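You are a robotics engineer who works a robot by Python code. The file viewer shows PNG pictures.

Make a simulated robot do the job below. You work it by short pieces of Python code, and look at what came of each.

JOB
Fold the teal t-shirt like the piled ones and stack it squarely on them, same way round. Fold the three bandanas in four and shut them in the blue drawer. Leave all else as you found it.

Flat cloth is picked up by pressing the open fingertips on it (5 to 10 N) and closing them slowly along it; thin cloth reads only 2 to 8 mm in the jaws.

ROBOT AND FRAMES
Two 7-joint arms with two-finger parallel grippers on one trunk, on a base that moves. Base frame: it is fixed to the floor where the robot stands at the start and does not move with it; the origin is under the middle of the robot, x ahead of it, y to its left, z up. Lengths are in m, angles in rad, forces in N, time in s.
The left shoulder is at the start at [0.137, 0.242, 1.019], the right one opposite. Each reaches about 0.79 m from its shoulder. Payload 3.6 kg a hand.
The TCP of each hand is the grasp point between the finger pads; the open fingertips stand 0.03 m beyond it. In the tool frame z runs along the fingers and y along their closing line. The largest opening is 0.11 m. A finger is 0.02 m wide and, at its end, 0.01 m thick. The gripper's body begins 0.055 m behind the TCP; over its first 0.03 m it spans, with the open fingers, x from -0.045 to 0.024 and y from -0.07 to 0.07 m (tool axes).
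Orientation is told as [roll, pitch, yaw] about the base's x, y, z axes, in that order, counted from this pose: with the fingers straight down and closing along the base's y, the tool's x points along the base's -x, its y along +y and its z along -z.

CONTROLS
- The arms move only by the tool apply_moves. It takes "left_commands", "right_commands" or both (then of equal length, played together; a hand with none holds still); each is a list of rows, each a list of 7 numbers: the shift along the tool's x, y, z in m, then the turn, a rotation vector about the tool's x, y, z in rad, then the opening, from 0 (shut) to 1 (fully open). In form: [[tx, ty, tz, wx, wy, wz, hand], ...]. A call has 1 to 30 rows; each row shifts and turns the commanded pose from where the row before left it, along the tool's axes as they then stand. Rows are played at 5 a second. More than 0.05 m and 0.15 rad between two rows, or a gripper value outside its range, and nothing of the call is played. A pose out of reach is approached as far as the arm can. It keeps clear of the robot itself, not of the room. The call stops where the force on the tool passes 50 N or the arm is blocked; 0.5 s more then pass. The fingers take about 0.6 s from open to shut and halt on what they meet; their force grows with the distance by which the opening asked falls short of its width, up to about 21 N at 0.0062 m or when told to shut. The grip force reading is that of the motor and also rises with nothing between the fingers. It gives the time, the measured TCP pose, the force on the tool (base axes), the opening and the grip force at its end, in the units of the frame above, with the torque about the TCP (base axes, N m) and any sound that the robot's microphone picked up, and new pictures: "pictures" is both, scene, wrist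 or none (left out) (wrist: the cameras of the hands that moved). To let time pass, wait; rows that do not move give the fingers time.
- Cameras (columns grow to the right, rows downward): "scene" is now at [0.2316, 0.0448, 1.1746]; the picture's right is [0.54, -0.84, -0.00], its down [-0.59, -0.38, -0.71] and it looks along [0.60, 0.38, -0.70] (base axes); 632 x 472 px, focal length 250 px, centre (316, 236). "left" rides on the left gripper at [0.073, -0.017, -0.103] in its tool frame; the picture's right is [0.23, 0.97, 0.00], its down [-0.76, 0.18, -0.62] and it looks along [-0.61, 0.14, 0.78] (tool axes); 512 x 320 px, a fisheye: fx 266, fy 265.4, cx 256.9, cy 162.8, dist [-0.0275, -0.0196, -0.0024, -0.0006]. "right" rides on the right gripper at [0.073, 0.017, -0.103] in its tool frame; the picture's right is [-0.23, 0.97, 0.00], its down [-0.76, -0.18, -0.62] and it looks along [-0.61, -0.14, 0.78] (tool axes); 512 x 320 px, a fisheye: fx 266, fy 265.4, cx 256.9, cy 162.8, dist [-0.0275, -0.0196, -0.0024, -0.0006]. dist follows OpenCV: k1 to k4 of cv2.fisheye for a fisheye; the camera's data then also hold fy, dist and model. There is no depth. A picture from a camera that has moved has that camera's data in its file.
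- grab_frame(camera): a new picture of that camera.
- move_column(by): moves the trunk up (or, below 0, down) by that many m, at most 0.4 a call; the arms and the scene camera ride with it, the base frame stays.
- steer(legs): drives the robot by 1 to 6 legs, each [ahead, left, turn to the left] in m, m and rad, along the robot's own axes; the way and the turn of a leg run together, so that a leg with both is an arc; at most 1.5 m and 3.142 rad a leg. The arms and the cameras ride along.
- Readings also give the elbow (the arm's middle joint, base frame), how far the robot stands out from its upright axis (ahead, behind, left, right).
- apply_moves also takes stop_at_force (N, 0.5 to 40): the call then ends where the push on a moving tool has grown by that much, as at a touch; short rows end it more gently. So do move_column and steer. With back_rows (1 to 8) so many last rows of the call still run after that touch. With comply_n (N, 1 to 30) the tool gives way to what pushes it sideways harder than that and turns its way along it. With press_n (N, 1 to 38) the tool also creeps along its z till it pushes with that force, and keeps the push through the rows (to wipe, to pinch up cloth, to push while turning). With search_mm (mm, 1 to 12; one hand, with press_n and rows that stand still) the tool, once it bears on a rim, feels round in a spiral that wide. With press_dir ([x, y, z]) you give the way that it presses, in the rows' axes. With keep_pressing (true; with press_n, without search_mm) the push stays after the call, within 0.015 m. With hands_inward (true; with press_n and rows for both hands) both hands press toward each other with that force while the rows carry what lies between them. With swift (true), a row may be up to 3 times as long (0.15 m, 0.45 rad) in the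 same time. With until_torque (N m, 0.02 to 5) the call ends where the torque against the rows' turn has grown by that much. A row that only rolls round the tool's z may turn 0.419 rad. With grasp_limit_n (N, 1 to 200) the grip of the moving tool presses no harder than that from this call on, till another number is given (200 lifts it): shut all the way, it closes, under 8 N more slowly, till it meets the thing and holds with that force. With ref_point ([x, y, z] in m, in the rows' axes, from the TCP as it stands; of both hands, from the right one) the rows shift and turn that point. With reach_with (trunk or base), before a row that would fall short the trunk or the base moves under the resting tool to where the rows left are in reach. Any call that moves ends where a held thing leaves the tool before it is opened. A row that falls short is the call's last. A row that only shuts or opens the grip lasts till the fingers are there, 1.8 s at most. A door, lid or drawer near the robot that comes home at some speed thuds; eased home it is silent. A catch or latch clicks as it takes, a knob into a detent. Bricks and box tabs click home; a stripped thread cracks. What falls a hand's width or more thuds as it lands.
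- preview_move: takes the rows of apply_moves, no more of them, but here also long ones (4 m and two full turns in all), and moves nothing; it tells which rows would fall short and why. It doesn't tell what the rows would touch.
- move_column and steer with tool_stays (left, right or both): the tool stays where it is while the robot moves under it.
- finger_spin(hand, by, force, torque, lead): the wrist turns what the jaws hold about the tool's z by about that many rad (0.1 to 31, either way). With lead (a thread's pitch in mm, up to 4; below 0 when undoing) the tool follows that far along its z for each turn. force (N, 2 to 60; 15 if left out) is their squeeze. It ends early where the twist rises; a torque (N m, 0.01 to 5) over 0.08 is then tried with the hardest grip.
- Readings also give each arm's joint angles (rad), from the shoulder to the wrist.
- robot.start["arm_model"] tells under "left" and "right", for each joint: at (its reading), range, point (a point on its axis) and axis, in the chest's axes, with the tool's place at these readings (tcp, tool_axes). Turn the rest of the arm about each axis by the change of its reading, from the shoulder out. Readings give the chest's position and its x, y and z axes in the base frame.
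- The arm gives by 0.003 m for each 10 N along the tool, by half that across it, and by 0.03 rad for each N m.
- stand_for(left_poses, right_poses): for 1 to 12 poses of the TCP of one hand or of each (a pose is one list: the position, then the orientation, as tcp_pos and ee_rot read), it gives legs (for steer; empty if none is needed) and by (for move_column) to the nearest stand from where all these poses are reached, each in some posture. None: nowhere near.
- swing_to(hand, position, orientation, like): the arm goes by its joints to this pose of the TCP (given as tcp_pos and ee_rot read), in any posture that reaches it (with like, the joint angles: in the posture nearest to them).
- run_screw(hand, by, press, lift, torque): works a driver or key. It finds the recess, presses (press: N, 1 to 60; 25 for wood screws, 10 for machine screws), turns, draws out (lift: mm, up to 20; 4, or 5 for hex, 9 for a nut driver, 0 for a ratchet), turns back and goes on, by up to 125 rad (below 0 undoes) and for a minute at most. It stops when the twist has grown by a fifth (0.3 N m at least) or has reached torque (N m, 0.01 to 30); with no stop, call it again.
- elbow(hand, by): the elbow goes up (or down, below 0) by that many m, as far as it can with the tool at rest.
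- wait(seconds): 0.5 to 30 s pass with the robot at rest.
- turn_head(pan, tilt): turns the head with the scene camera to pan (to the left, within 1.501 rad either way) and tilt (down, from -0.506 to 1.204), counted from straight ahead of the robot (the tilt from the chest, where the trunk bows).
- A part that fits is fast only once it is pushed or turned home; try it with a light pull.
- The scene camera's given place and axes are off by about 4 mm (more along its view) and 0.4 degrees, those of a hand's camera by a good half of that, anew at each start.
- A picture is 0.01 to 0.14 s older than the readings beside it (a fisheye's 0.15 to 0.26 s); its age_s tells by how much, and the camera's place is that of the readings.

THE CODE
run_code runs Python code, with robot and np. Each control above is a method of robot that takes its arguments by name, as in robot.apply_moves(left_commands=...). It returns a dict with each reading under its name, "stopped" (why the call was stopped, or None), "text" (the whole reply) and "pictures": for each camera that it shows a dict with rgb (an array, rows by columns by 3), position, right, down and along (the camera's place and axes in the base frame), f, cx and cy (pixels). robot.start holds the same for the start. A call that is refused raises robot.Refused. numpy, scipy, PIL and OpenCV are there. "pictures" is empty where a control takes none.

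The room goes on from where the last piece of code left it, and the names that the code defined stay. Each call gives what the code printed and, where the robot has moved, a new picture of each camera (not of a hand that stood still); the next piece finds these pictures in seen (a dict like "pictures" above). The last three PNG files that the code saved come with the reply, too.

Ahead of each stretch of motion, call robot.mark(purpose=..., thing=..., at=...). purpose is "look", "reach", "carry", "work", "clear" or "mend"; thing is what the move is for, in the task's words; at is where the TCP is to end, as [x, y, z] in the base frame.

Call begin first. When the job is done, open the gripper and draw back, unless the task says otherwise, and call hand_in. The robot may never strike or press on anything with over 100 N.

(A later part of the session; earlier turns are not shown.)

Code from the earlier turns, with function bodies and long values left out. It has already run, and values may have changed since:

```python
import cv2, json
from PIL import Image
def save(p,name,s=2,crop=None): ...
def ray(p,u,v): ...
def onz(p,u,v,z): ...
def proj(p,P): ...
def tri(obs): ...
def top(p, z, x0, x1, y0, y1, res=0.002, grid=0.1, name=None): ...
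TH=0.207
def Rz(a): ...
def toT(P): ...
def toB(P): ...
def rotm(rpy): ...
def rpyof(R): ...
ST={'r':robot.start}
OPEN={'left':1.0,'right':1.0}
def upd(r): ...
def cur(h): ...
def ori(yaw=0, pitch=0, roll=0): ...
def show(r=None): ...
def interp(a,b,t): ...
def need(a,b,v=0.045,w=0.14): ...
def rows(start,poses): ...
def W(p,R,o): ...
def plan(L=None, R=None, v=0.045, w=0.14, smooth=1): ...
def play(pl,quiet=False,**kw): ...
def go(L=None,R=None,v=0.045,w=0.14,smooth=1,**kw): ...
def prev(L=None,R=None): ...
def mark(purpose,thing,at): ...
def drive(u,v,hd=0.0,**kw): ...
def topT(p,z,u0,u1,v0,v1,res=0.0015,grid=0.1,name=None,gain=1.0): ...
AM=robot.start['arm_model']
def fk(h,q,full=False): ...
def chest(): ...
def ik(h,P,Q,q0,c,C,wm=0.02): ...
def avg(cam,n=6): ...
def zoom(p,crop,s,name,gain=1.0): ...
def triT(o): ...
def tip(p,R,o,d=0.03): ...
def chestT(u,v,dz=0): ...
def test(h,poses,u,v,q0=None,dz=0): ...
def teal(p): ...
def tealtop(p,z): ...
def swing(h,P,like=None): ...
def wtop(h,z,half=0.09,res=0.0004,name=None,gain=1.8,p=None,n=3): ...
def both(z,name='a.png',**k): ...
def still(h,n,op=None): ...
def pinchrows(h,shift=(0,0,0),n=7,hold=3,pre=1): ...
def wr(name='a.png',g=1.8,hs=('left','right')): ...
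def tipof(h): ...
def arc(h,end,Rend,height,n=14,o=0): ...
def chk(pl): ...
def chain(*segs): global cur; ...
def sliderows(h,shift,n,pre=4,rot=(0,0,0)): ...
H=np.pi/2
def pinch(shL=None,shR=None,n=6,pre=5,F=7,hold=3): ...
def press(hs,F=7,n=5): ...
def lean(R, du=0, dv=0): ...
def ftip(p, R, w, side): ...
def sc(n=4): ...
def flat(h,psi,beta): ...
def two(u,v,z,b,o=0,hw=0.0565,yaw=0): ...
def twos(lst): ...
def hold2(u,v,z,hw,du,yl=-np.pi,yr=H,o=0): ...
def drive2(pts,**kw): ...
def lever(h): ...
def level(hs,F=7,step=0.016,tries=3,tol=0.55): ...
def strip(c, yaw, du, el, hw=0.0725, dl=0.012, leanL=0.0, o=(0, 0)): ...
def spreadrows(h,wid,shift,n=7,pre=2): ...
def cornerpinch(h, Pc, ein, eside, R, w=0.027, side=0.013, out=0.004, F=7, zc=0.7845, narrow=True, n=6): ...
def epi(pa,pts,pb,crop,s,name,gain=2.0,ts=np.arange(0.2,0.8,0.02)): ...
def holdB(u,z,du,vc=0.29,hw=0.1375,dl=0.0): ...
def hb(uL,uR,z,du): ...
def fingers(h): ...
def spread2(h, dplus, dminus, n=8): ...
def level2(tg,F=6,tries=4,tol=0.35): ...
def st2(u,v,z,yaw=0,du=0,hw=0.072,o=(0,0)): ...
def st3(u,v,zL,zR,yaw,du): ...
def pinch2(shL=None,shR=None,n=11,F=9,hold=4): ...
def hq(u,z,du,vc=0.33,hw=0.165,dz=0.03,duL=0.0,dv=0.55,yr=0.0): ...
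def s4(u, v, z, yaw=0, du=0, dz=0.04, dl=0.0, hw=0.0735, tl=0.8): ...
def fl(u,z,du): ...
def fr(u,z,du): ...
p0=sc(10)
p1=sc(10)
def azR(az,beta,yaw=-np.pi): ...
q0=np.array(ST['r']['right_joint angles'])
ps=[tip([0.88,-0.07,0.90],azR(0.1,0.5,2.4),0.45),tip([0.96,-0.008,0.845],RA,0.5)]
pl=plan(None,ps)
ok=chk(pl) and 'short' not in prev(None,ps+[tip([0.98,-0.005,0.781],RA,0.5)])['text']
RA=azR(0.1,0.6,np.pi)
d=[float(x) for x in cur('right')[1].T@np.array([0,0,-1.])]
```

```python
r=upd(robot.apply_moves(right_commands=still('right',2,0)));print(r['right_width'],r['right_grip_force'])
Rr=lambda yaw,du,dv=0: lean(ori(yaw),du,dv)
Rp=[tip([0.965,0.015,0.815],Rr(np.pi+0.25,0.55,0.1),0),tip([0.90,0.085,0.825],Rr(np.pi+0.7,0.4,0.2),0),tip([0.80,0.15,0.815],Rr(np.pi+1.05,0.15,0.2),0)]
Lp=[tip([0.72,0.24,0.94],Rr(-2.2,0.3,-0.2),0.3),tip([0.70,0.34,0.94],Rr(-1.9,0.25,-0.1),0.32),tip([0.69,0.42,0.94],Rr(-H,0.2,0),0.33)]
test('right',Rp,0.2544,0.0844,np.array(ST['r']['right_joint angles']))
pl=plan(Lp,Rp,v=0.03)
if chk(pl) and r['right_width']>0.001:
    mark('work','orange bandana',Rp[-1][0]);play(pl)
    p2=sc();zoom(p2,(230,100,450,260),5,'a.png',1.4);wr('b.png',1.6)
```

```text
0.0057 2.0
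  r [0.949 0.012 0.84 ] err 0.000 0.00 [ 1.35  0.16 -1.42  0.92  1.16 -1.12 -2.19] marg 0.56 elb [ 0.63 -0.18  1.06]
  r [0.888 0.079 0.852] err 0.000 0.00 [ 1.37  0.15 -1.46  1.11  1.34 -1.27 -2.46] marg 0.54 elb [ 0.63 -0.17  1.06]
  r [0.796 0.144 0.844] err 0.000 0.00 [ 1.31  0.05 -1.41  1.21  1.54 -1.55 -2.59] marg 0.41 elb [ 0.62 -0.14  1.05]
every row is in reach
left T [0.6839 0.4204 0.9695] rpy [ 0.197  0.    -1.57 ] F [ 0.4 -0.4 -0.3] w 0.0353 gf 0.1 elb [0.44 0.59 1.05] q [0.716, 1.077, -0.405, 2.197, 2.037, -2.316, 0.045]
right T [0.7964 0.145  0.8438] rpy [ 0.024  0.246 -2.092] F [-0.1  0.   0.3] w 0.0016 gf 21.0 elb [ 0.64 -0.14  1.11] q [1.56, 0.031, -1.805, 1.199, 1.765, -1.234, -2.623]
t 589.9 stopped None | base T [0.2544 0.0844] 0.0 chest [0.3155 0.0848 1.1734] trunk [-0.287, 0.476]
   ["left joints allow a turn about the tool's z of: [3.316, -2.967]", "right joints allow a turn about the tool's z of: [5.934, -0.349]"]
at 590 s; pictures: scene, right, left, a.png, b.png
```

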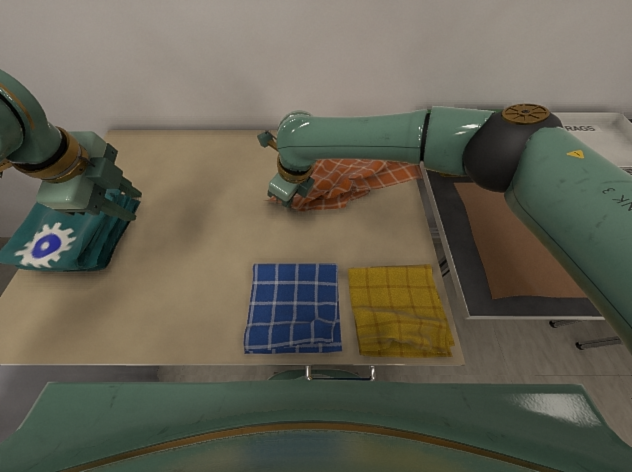

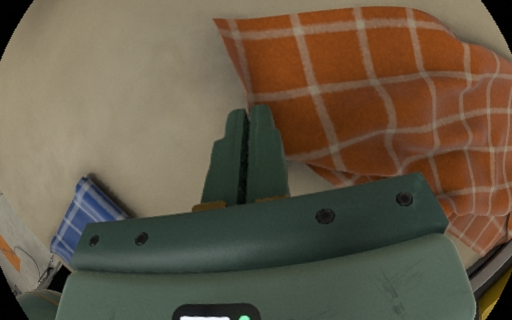

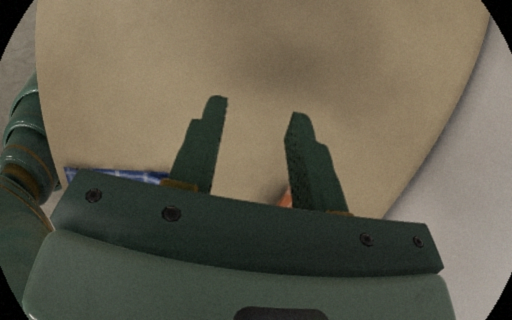

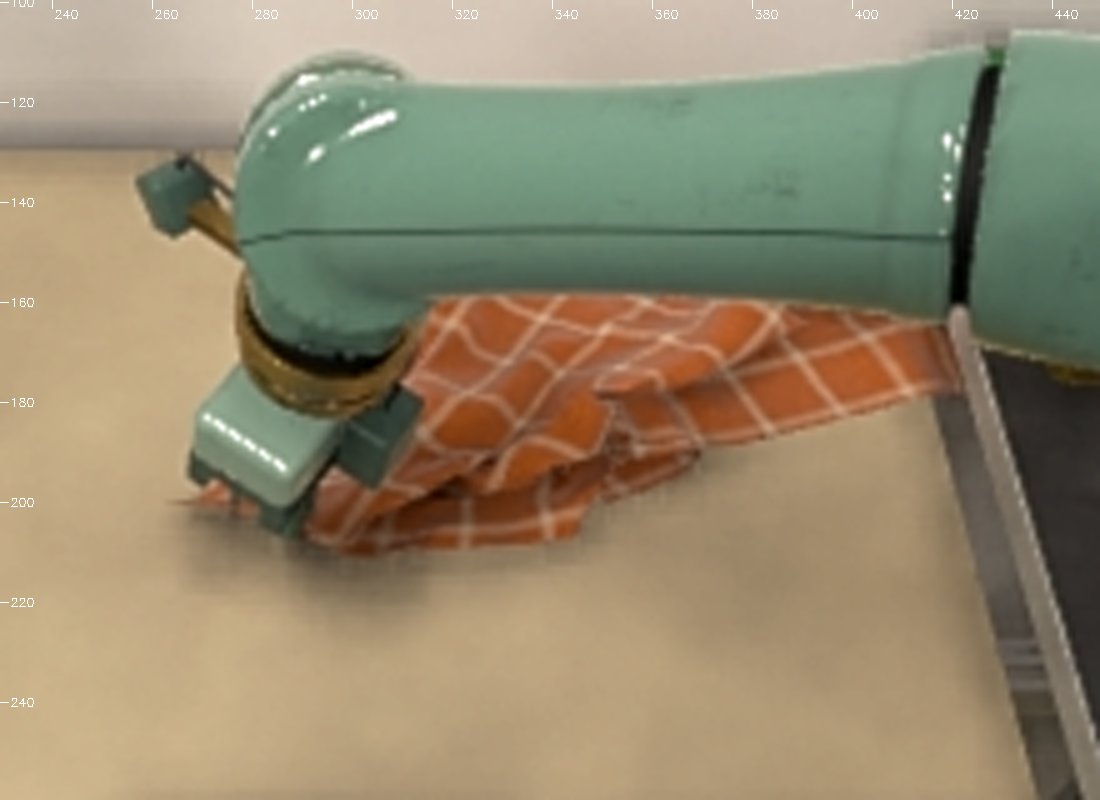

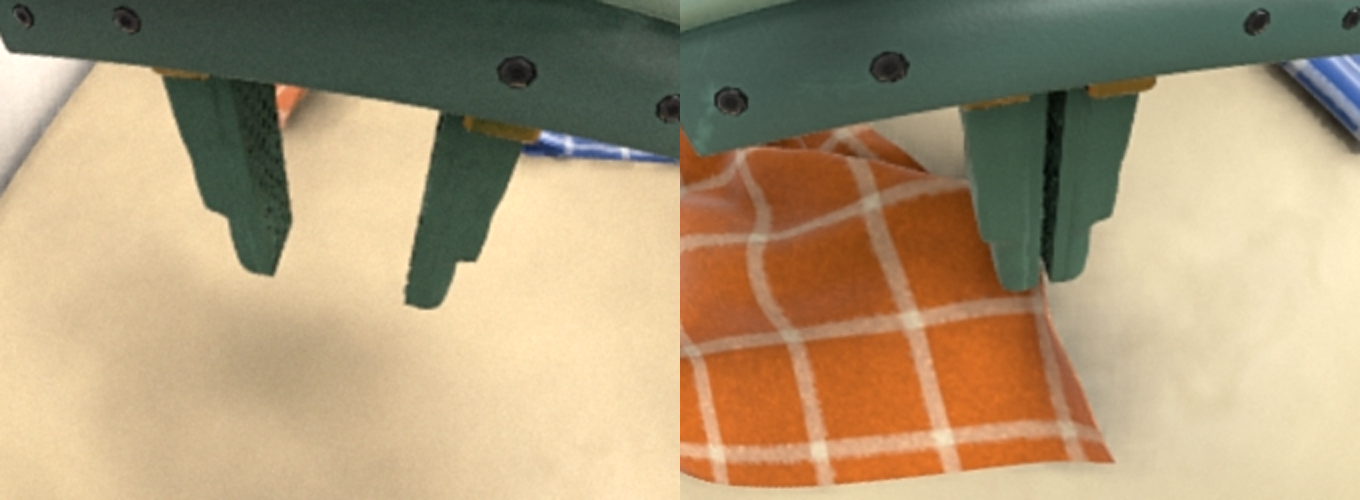

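```python
mark('work','orange bandana',[0.796,0.34,0.844])
drive(0.258,0.275)
p2=sc(8);zoom(p2,(240,110,450,240),6,'a.png',1.4);pr2=avg('right',5);save(np.clip(pr2['rgb']*1.6,0,255),'b.png',2.5)
```

```text
left T [0.6886 0.6088 0.9697] rpy [ 0.197  0.    -1.573] F [ 0.2 -0.5 -0.6] w 0.0353 gf 0.1 elb [0.45 0.78 1.05] q [0.716, 1.075, -0.405, 2.197, 2.037, -2.316, 0.045]
right T [0.8008 0.3334 0.844 ] rpy [ 0.024  0.248 -2.094] F [-0.3 -0.1  0.1] w 0.0016 gf 21.0 elb [0.64 0.05 1.11] q [1.56, 0.031, -1.805, 1.199, 1.765, -1.232, -2.623]
t 591.7 stopped None | base T [0.2577 0.277 ] -0.003 chest [0.3191 0.2739 1.1734] trunk [-0.287, 0.476]
at 592 s; pictures: scene, right, left, a.png, b.png
```

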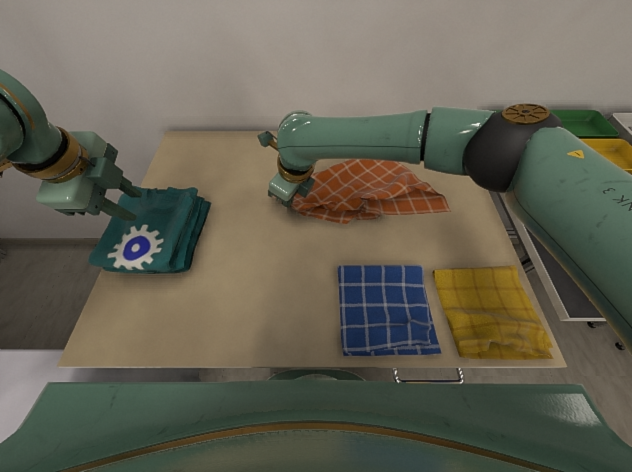

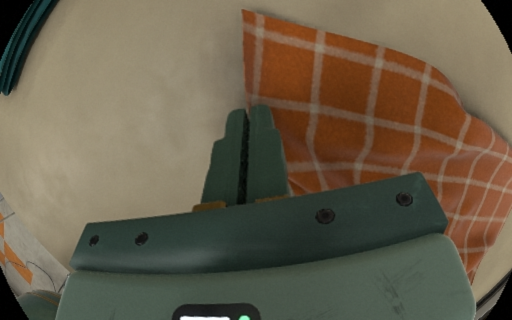

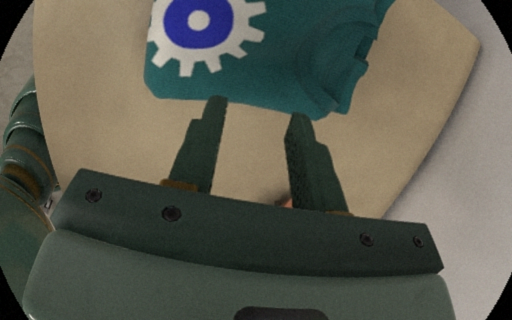

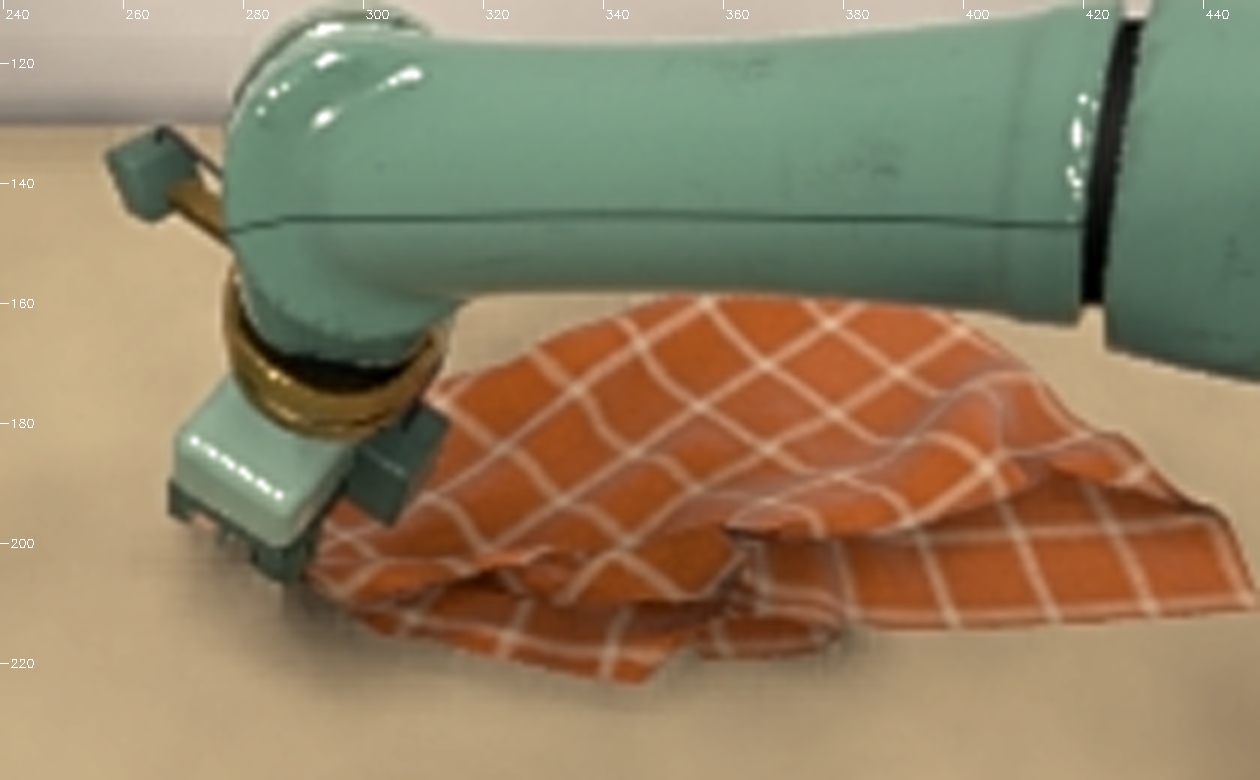

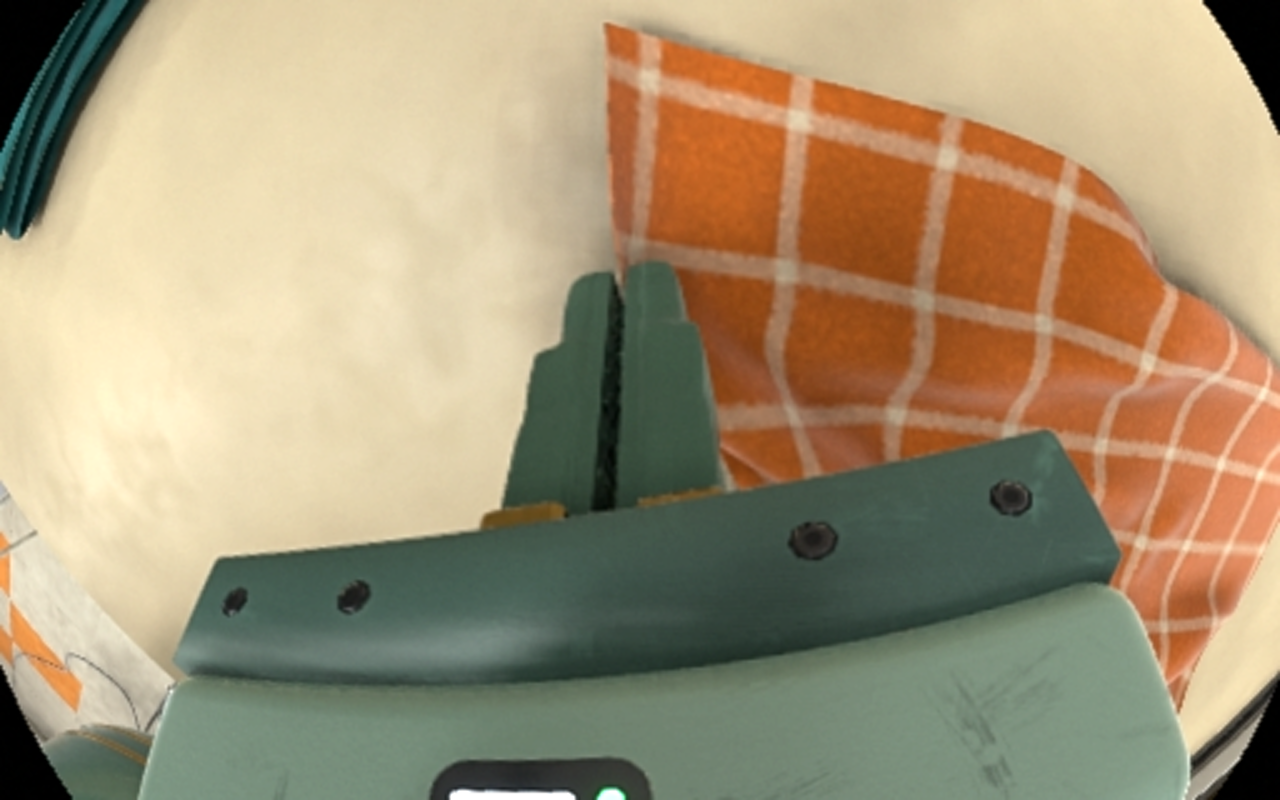

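```python
mark('carry','orange bandana',[0.55,0.43,0.844])
drive2([(0.20,0.37),(0.0,0.37)])
p2=sc(8);save(p2,'a.png',2);topT(p2,0.785,0.38,1.15,-0.3,0.85,0.001,0.1,'b.png',1.3)
```

```text
left T [0.4281 0.7044 0.9698] rpy [ 0.199  0.    -1.57 ] F [-0.  -0.1 -0.4] w 0.0353 gf 0.0 elb [0.19 0.88 1.05] q [0.716, 1.075, -0.407, 2.197, 2.037, -2.316, 0.045]
right T [0.5414 0.4295 0.8443] rpy [ 0.026  0.248 -2.09 ] F [-0.4 -0.   0.4] w 0.0016 gf 20.8 elb [0.39 0.14 1.11] q [1.56, 0.031, -1.803, 1.199, 1.765, -1.232, -2.623]
t 594.6 stopped None | base T [0.0021 0.3669] -0.002 chest [0.0596 0.3684 1.1735] trunk [-0.287, 0.476]
at 595 s; pictures: scene, right, left, a.png, b.png
```

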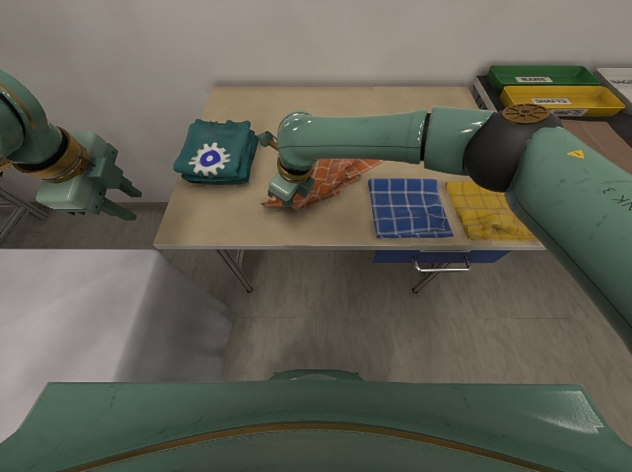

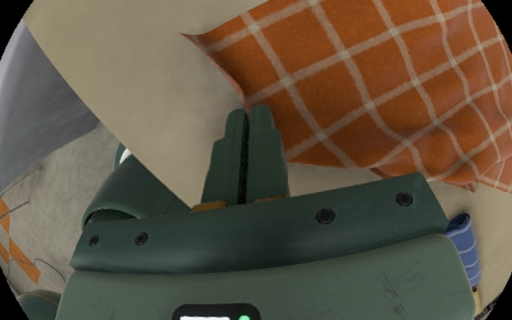

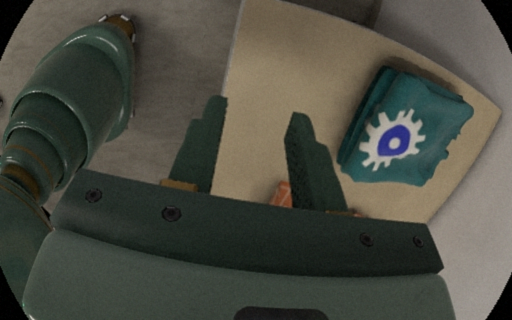

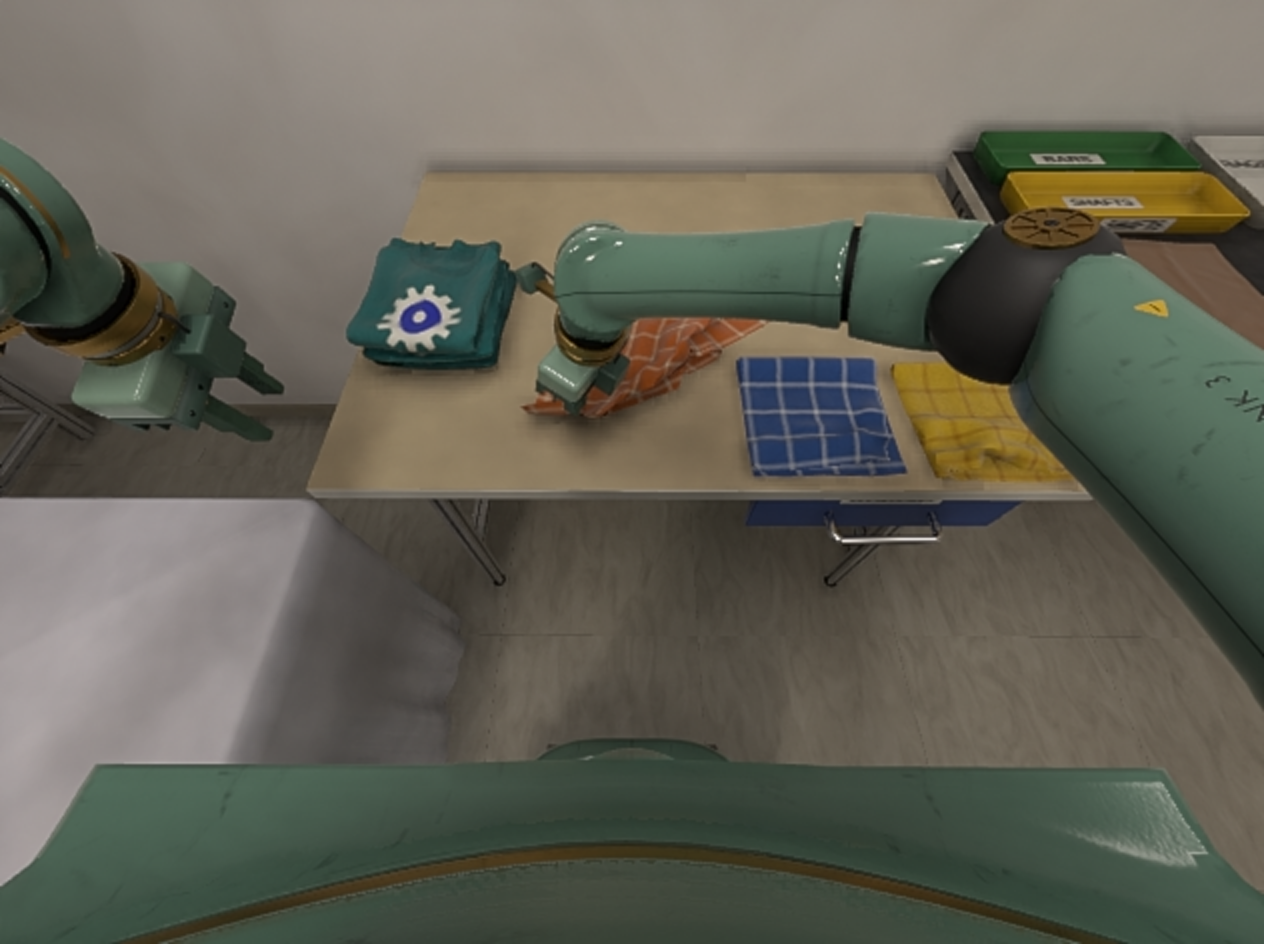

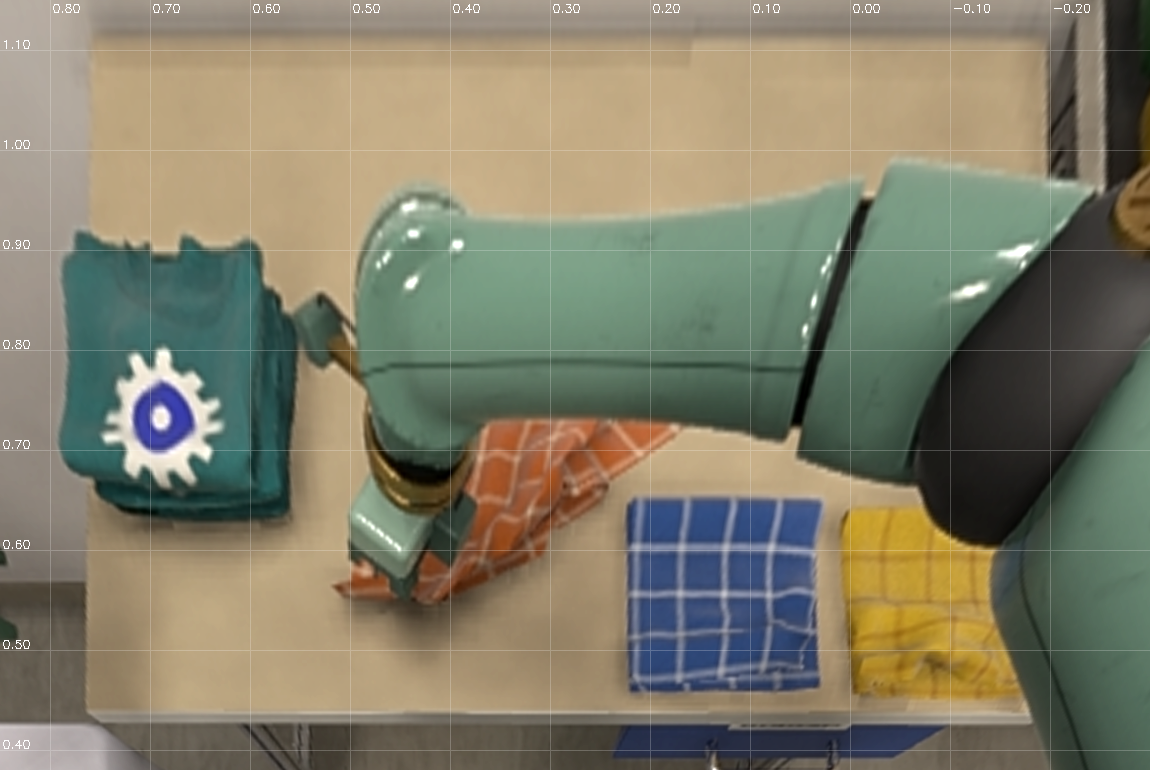

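```python
P,R,o=cur('right');t=tipof('right');print(t)
Rv=lean(ori(np.pi+1.0),0.1,0.12)
mark('clear','orange bandana',[0.53,0.43,0.87])
a=tip([t[0]-0.012,t[1]+0.008,0.790],Rv,0)
outd=np.array([-0.87,0.5,0])
b=tip(np.array([t[0]-0.012,t[1]+0.008,0.791])+outd*0.009,Rv,0.026/0.11)
c=tip(np.array([t[0]-0.012,t[1]+0.008,0.84])+outd*0.012,Rv,0.026/0.11)
play(chain((None,[a],0.015),(None,[b],0.003),(None,[c],0.02)))
pr2=avg('right',5);save(np.clip(pr2['rgb']*1.6,0,255),'b.png',2)
```

```text
[0.5458 0.4355 0.8152]
left T [0.4288 0.7045 0.969 ] rpy [ 0.198  0.    -1.57 ] F [ 0.  -0.3 -0.2] w 0.0353 gf 0.1 elb [0.19 0.88 1.05] q [0.716, 1.075, -0.405, 2.197, 2.037, -2.316, 0.045]
right T [0.521  0.4454 0.8696] rpy [ 0.014  0.157 -2.144] F [-0.2  0.   0.2] w 0.0259 gf 0.0 elb [0.39 0.17 1.13] q [1.616, -0.033, -1.794, 1.204, 1.878, -1.393, -2.468]
t 597.4 stopped None | base T [0.0021 0.3669] -0.002 chest [0.0603 0.3685 1.1736] trunk [-0.287, 0.476]
   ["right joints allow a turn about the tool's z of: [5.934, -0.524]"]
at 597 s; pictures: scene, right, b.png
```

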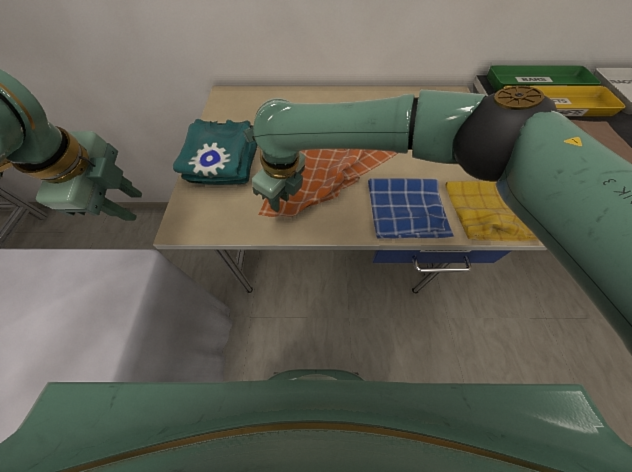

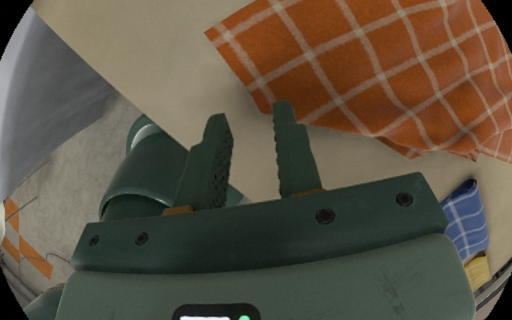

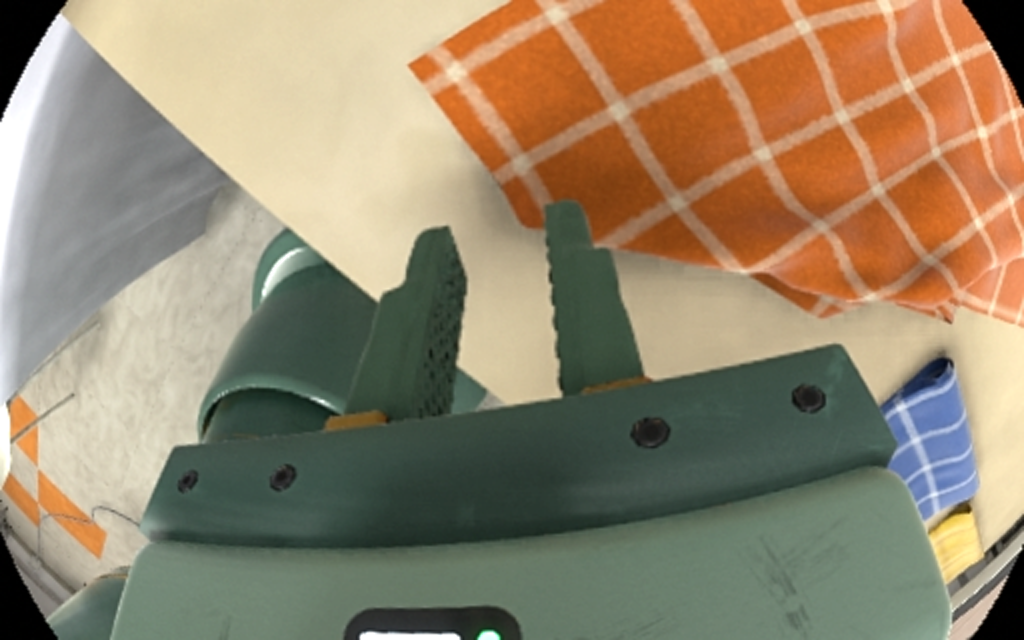

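```python
pl2=avg('left',5);p3=sc(8)
def side(p,v,u0,u1,z0,z1,res=0.0012,name='a.png',gain=1.8):
    us=np.arange(u0,u1,res);zs=np.arange(z1,z0,-res);Z,Uu=np.meshgrid(zs,us,indexing='ij')
    P=np.stack([Uu.ravel(),np.full(Z.size,v),Z.ravel()],1)@Rz(TH).T
    uv=proj(p,P).astype(np.float32)
    im=cv2.remap(np.asarray(p['rgb'],np.uint8),uv[:,0].reshape(Z.shape),uv[:,1].reshape(Z.shape),cv2.INTER_CUBIC)
    im=np.clip(im*gain,0,255).astype(np.uint8)
    for u in np.arange(np.ceil(u0*10)/10,u1,0.1): j=int((u-u0)/res);cv2.line(im,(j,0),(j,im.shape[0]),(255,255,0),1);cv2.putText(im,'%.1f'%u,(j+2,12),0,0.4,(255,255,255),1)
    for z in np.arange(np.ceil(z0*10)/10,z1,0.1): i=int((z1-z)/res);cv2.line(im,(0,i),(im.shape[1],i),(255,255,0),1);cv2.putText(im,'%.1f'%z,(2,i-2),0,0.4,(255,255,255),1)
    Image.fromarray(im).save(name)
side(pl2,0.367,-0.4,0.5,0.1,1.1)
zoom(p3,(365,235,525,285),8,'b.png',1.5);zoom(p0,(310,255,470,305),8,'c.png',1.5)
print(toT(pl2['position']))
```

```text
[0.3916 0.777  1.0674]
at 597 s; pictures: a.png, b.png, c.png
```

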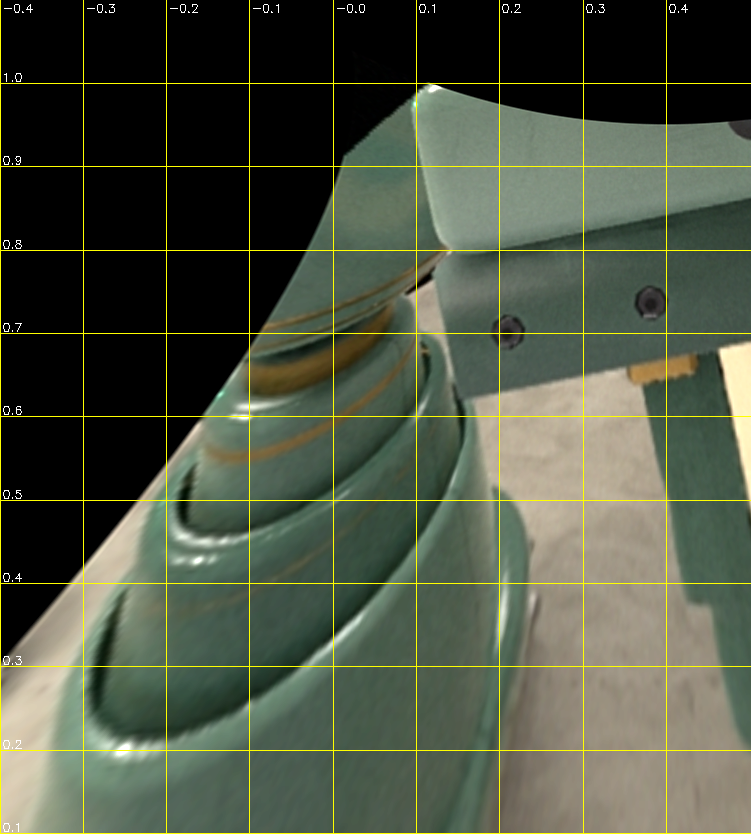

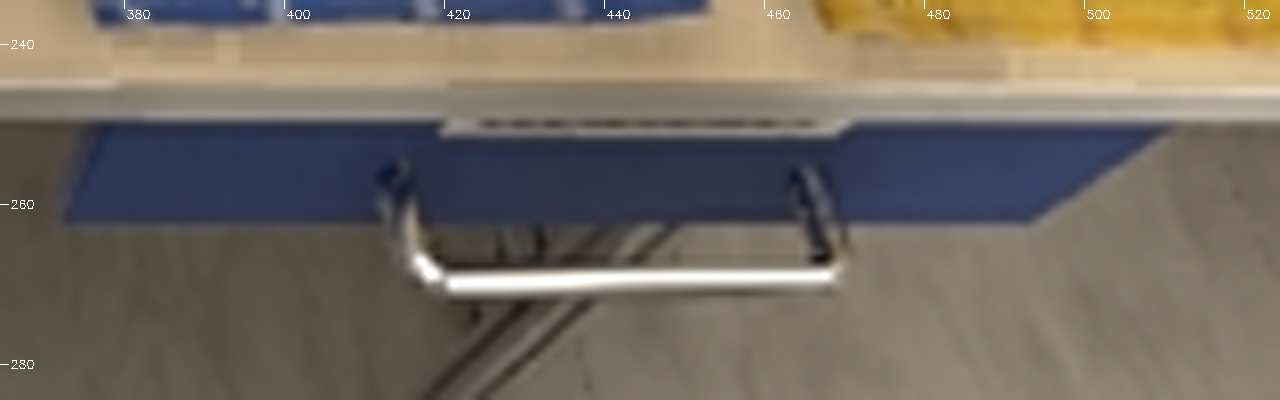

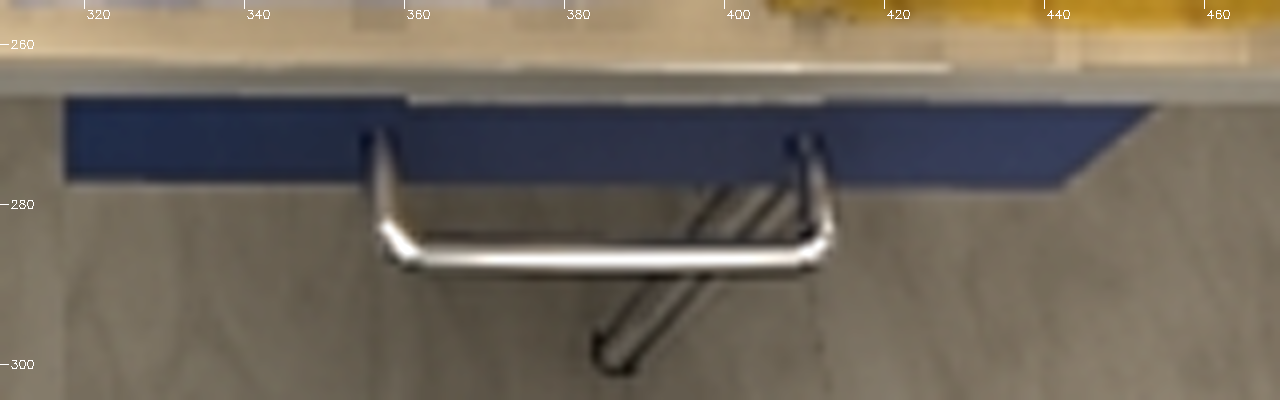

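```python
zoom(p1,(290,355,390,390),10,'a.png',1.5)
for nm,o in dict(rootL=[(p3,413.5,255.5),(p0,356.5,271.5)],rootR=[(p3,465,256),(p0,410,272)],cL=[(p3,417,268),(p0,358.5,285),(p1,309,377.5)],cR=[(p3,468.5,267.5),(p0,412,285),(p1,373,378)],bl=[(p3,372,262),(p0,317.5,277)],br=[(p3,493,262),(p0,442,277.5)]).items():
    print(nm,triT(o))
print(toT(p0['position']),toT(p1['position']),toT(p3['position']))
```

```text
rootL (array([0.4487, 0.1039, 0.7036]), [0.0004, 0.0004])
rootR (array([ 0.4492, -0.0376,  0.7003]), [0.0001, 0.0001])
cL (array([0.4142, 0.1   , 0.6985]), [0.0007, 0.0009, 0.0003])
cR (array([ 0.4141, -0.037 ,  0.7008]), [0.0013, 0.0009, 0.0012])
bl (array([0.4523, 0.2061, 0.6516]), [0.0004, 0.0004])
br (array([ 0.4506, -0.1412,  0.6569]), [0.0002, 0.0002])
[0.2024 0.2088 1.3202] [0.411  0.0847 1.3204] [0.1572 0.3687 1.3198]
at 597 s; pictures: a.png
```

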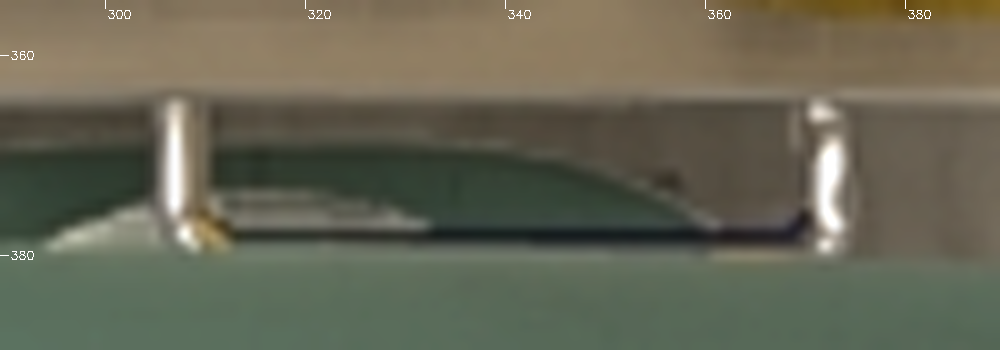

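```python
RH=lambda b: lean(ori(H),b)
bar=np.array([0.415,0.032,0.70])
def hpose(u,b,o,dep=0.018,back=0): R=RH(b);return tip(np.array([u,bar[1],bar[2]])+R[:,2]*(dep-back),R,o)
ps=[tip([0.47,0.36,0.91],lean(ori(3.5),0.25,0.05),0.26),tip([0.39,0.15,0.88],lean(ori(2.4),0.55),0.3),hpose(bar[0],0.85,0.035/0.11,back=0.06)]
pull=[hpose(bar[0],0.85,0),hpose(0.33,0.7,0),hpose(0.25,0.45,0),hpose(0.17,0.2,0),hpose(0.13,0.1,0)]
test('right',ps+pull,0.002,0.367,np.array(ST['r']['right_joint angles']))
prev(None,ps+pull);print(AM['right']['range'])
pl=plan(None,ps)
if chk(pl):
    mark('reach','blue drawer handle',ps[-1][0]);play(pl)
    pr3=avg('right',5);save(np.clip(pr3['rgb']*1.6,0,255),'a.png',2.5);p4=sc(6);topT(p4,0.785,0.38,1.15,-0.3,0.85,0.001,0.1,'b.png',1.3)
```

```text
r [0.463 0.359 0.939] err 0.000 0.00 [ 1.61  0.3  -1.6   1.86  1.76 -1.8  -1.36] marg 0.65 elb [0.38 0.06 1.13]
  r [0.374 0.15  0.906] err 0.018 0.02 [ 1.09  1.05 -1.39  2.51  1.14 -1.85 -0.38] marg 0.00 elb [ 0.23 -0.13  1.07]
  r [0.361 0.032 0.748] err 0.000 0.00 [ 0.1   1.24 -1.    2.13 -0.23 -0.98  0.42] marg 0.38 elb [ 0.09 -0.16  1.05]
  r [0.406 0.032 0.708] err 0.000 0.00 [ 0.15  1.07 -0.92  1.91 -0.2  -0.83  0.23] marg 0.61 elb [ 0.1  -0.14  1.  ]
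  r [0.322 0.032 0.709] err 0.000 0.00 [ 0.07  1.22 -1.04  2.09 -0.14 -0.95  0.35] marg 0.42 elb [ 0.08 -0.16  1.04]
  r [0.245 0.032 0.711] err 0.000 0.00 [ 0.03  1.34 -1.12  2.24  0.09 -1.02  0.29] marg 0.27 elb [ 0.08 -0.17  1.07]
  r [0.168 0.032 0.712] err 0.000 0.00 [-0.02  1.4  -1.19  2.32  0.29 -1.06  0.22] marg 0.19 elb [ 0.08 -0.18  1.09]
  r [0.129 0.032 0.712] err 0.000 0.00 [-0.05  1.42 -1.23  2.34  0.32 -1.07  0.22] marg 0.17 elb [ 0.07 -0.18  1.1 ]
right hand would fall short: row 2, 3 (row 2: joint 4 at its end (1 is at the shoulder); short by 0.039 m and 0.192 rad; another posture of the arm reaches the last pose; with reach_with the robot looks for a place from which the rows are in reach)
[[-1.15192, 2.96706], [-0.40143, 2.56563], [-2.56563, 2.56563], [0.03491, 2.51327], [-2.86234, 2.86234], [-2.86234, 2.86234], [-3.00197, 3.00197]]
right hand would fall short: row 12, 13, 14 (row 12: joint 4 at its end (1 is at the shoulder); short by 0.004 m and 0.017 rad; another posture of the arm reaches the last pose; with reach_with the robot looks for a place from which the rows are in reach)
at 597 s; pictures: scene
```

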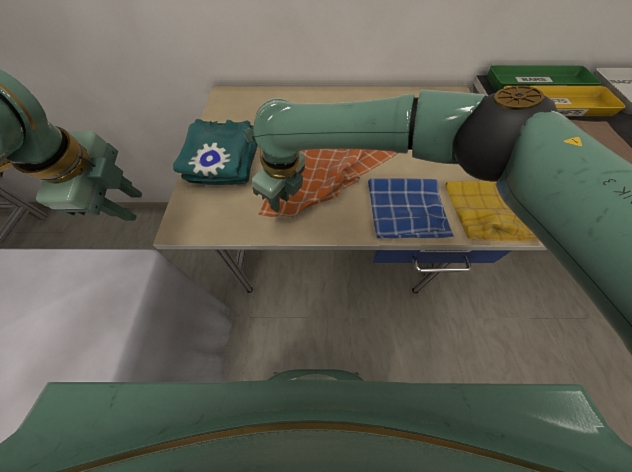

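```python
ps=[tip([0.45,0.33,0.865],lean(ori(3.3),0.25,0.03),0.26),tip([0.385,0.16,0.81],lean(ori(2.3),0.5),0.3),hpose(bar[0],0.8,0.035/0.11,back=0.06)]
pl=plan(None,ps)
pv=prev(None,pl['right']+[hpose(bar[0],0.8,0),hpose(0.33,0.7,0),hpose(0.25,0.45,0),hpose(0.17,0.2,0)])
if chk(pl):
    mark('reach','blue drawer handle',ps[-1][0]);play(pl)
    pr3=avg('right',5);save(np.clip(pr3['rgb']*1.6,0,255),'a.png',2.5);p4=sc(6);topT(p4,0.785,0.38,1.15,-0.3,0.85,0.001,0.1,'b.png',1.3)
```

```text
every row is in reach
every row is in reach
left T [0.4287 0.7042 0.9692] rpy [ 0.198  0.    -1.57 ] F [ 0.4 -0.2 -0.2] w 0.0353 gf 0.1 elb [0.19 0.88 1.05] q [0.717, 1.077, -0.407, 2.197, 2.039, -2.316, 0.047]
right T [0.3644 0.0311 0.7517] rpy [-0.805  0.007  1.573] F [0.2 0.3 0.5] w 0.0348 gf 0.0 elb [ 0.17 -0.16  1.09] q [1.098, 1.267, -2.098, 2.157, -0.148, -1.127, 0.735]
t 601.8 stopped None | base T [0.0021 0.3669] -0.002 chest [0.0604 0.3683 1.1732] trunk [-0.287, 0.476]
   ["right joints allow a turn about the tool's z of: [2.443, -3.84]"]
at 602 s; pictures: scene, right, a.png, b.png
```

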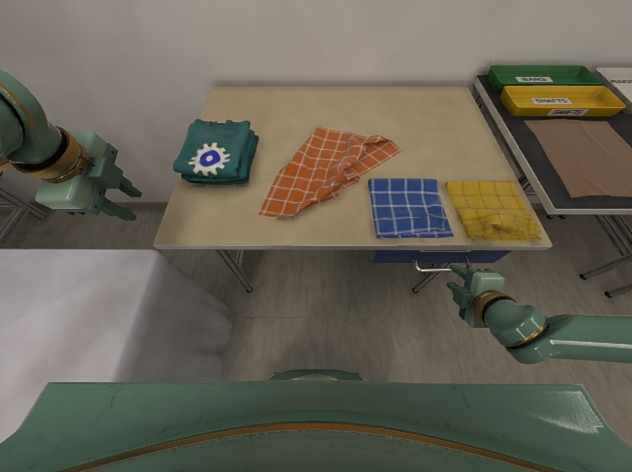

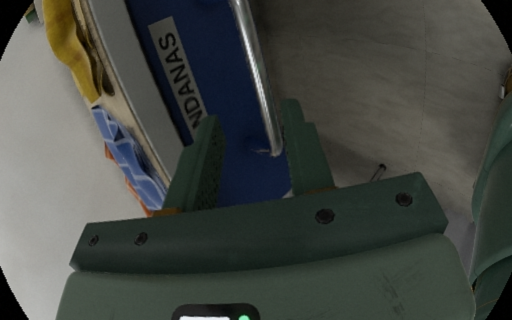

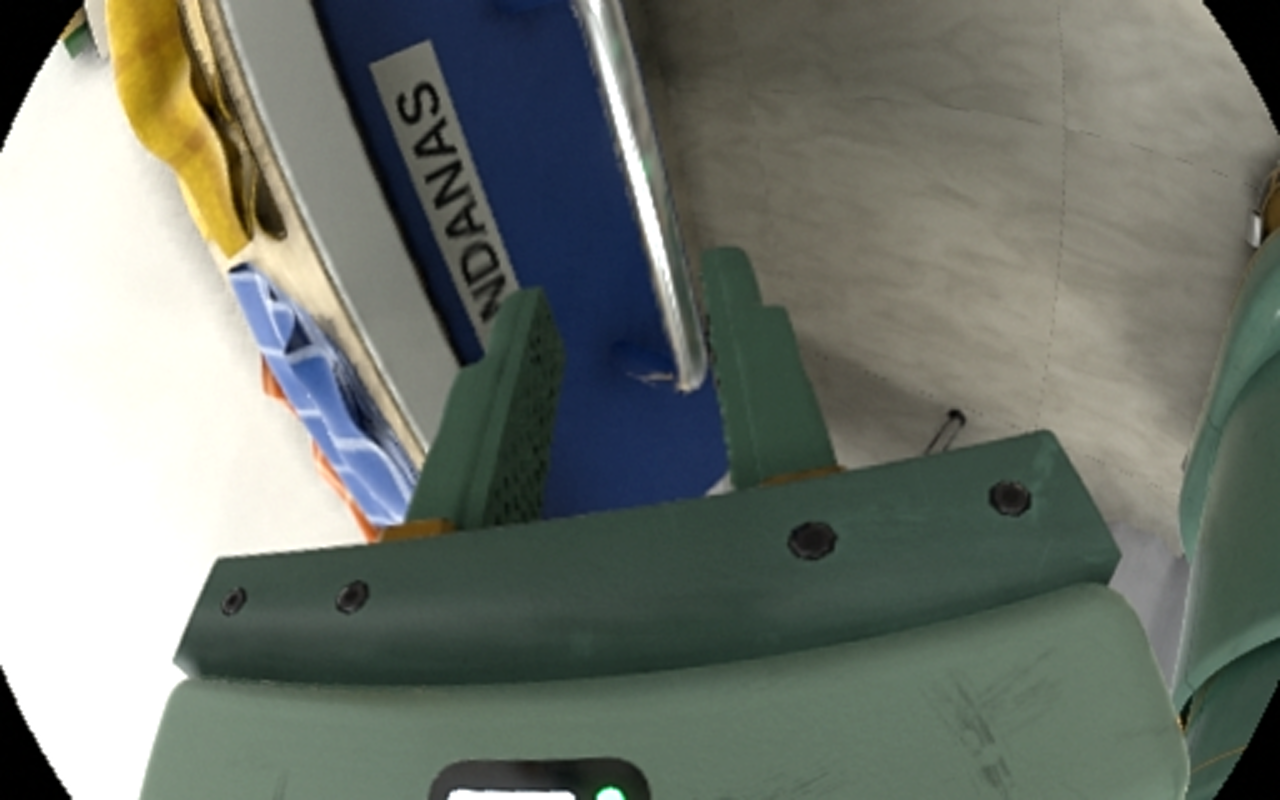

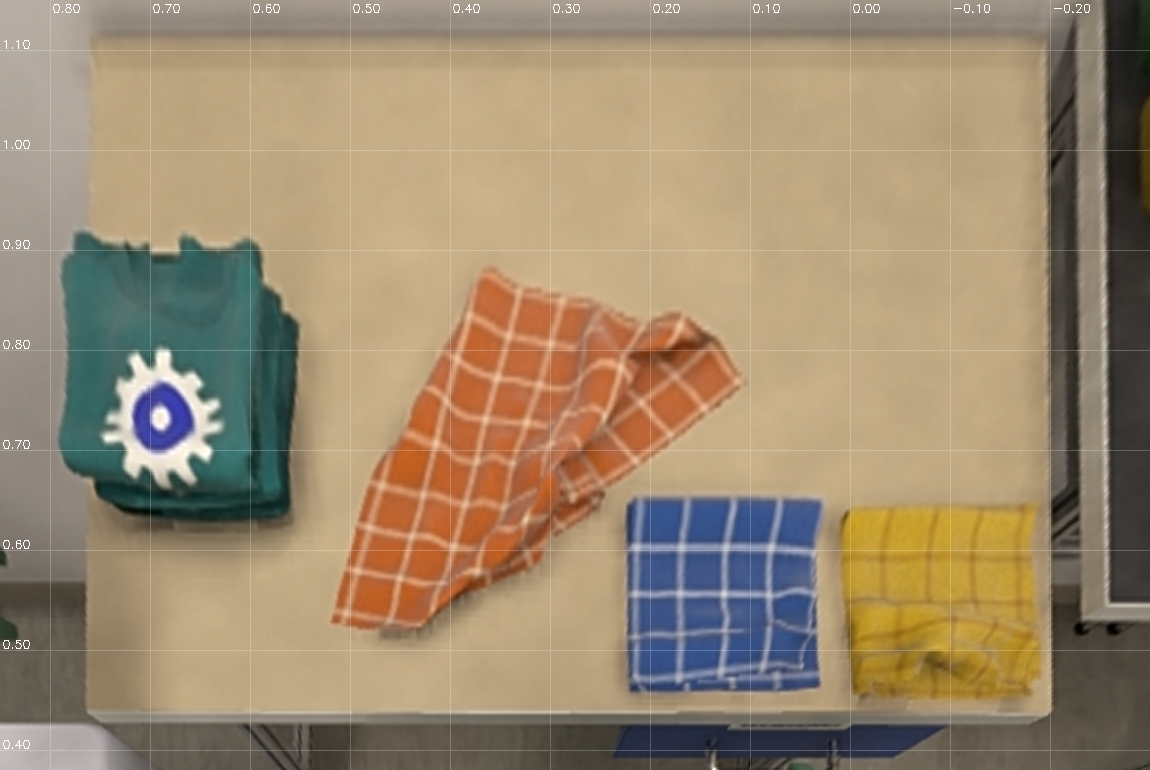

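```python
print(triT([(pr3,275,153),(p3,417,268),(p0,358.5,285),(p1,309,377.5)]))
P,R,o=cur('right')
for px in((240,3),(256,68),(270,128)):
    oo,d=ray(pr3,*px);oo=toT(oo);d=toT(d)
    # point of this ray nearest to the bar line
    t=((bar[0]-oo[0])*d[0]+(bar[2]-oo[2])*d[2])/(d[0]**2+d[2]**2);X=oo+t*d;print(X.round(4),'tool',(R.T@(X-P)).round(4))
```

```text
(array([0.4172, 0.0975, 0.6934]), [0.0066, 0.0004, 0.0029, 0.0037])
[ 0.4142 -0.0342  0.6991] tool [0.065  0.0038 0.0726]
[0.4145 0.0129 0.6994] tool [0.0179 0.0031 0.0725]
[0.4147 0.0624 0.6996] tool [-0.0315  0.0025  0.0723]
at 602 s; pictures: none, as the robot has not moved
```

```python
bar=np.array([0.4145,0.032,0.6994])
mark('reach','blue drawer handle',hpose(bar[0],0.8,0,0.02)[0])
play(chain((None,[hpose(bar[0],0.8,0.028/0.11,0.02)],0.02)),quiet=True)
r=upd(robot.apply_moves(right_commands=still('right',2,0)));OPEN['right']=0;show()
if 0.006<r['right_width']<0.02 and np.linalg.norm(r['right_force'])<12:
    mark('work','blue drawer',hpose(0.27,0.6,0,0.02)[0])
    play(chain((None,[hpose(0.395,0.8,0,0.02)],0.008),(None,[hpose(0.27,0.6,0,0.02)],0.02)))
    p4=sc(4);zoom(p4,(340,220,580,360),5,'a.png',1.5)
```

```text
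left T [0.4287 0.704  0.9695] rpy [ 0.198  0.    -1.57 ] F [ 0.2 -0.1 -0.3] w 0.0353 gf 0.2 elb [0.19 0.88 1.05] q [0.716, 1.077, -0.405, 2.197, 2.039, -2.316, 0.045]
right T [0.4052 0.0321 0.7038] rpy [-0.791  0.003  1.577] F [-3.6  0.7  0.3] w 0.0119 gf 21.3 elb [ 0.2  -0.14  1.06] q [1.101, 1.098, -2.1, 1.909, -0.148, -1.028, 0.792]
t 604.0 stopped None | base T [0.002  0.3669] -0.002 chest [0.0602 0.368  1.1736] trunk [-0.287, 0.476]
   ["right joints allow a turn about the tool's z of: [4.712, -4.014]"]
left T [0.4295 0.7042 0.9691] rpy [ 0.196  0.    -1.57 ] F [ 0.1 -0.5 -0.3] w 0.0353 gf 0.0 elb [0.19 0.88 1.05] q [0.716, 1.075, -0.405, 2.197, 2.037, -2.316, 0.045]
right T [0.2728 0.0327 0.708 ] rpy [-0.62   0.009  1.574] F [10.1  0.8 -7. ] w 0.012 gf 20.7 elb [ 0.15 -0.16  1.08] q [0.918, 1.265, -2.136, 2.173, -0.168, -1.168, 0.771]
t 606.8 stopped None | base T [0.0021 0.3669] -0.002 chest [0.0614 0.3683 1.1734] trunk [-0.287, 0.476]
   ["right joints allow a turn about the tool's z of: [2.443, -4.014]"]
at 607 s; pictures: scene, right, a.png
```

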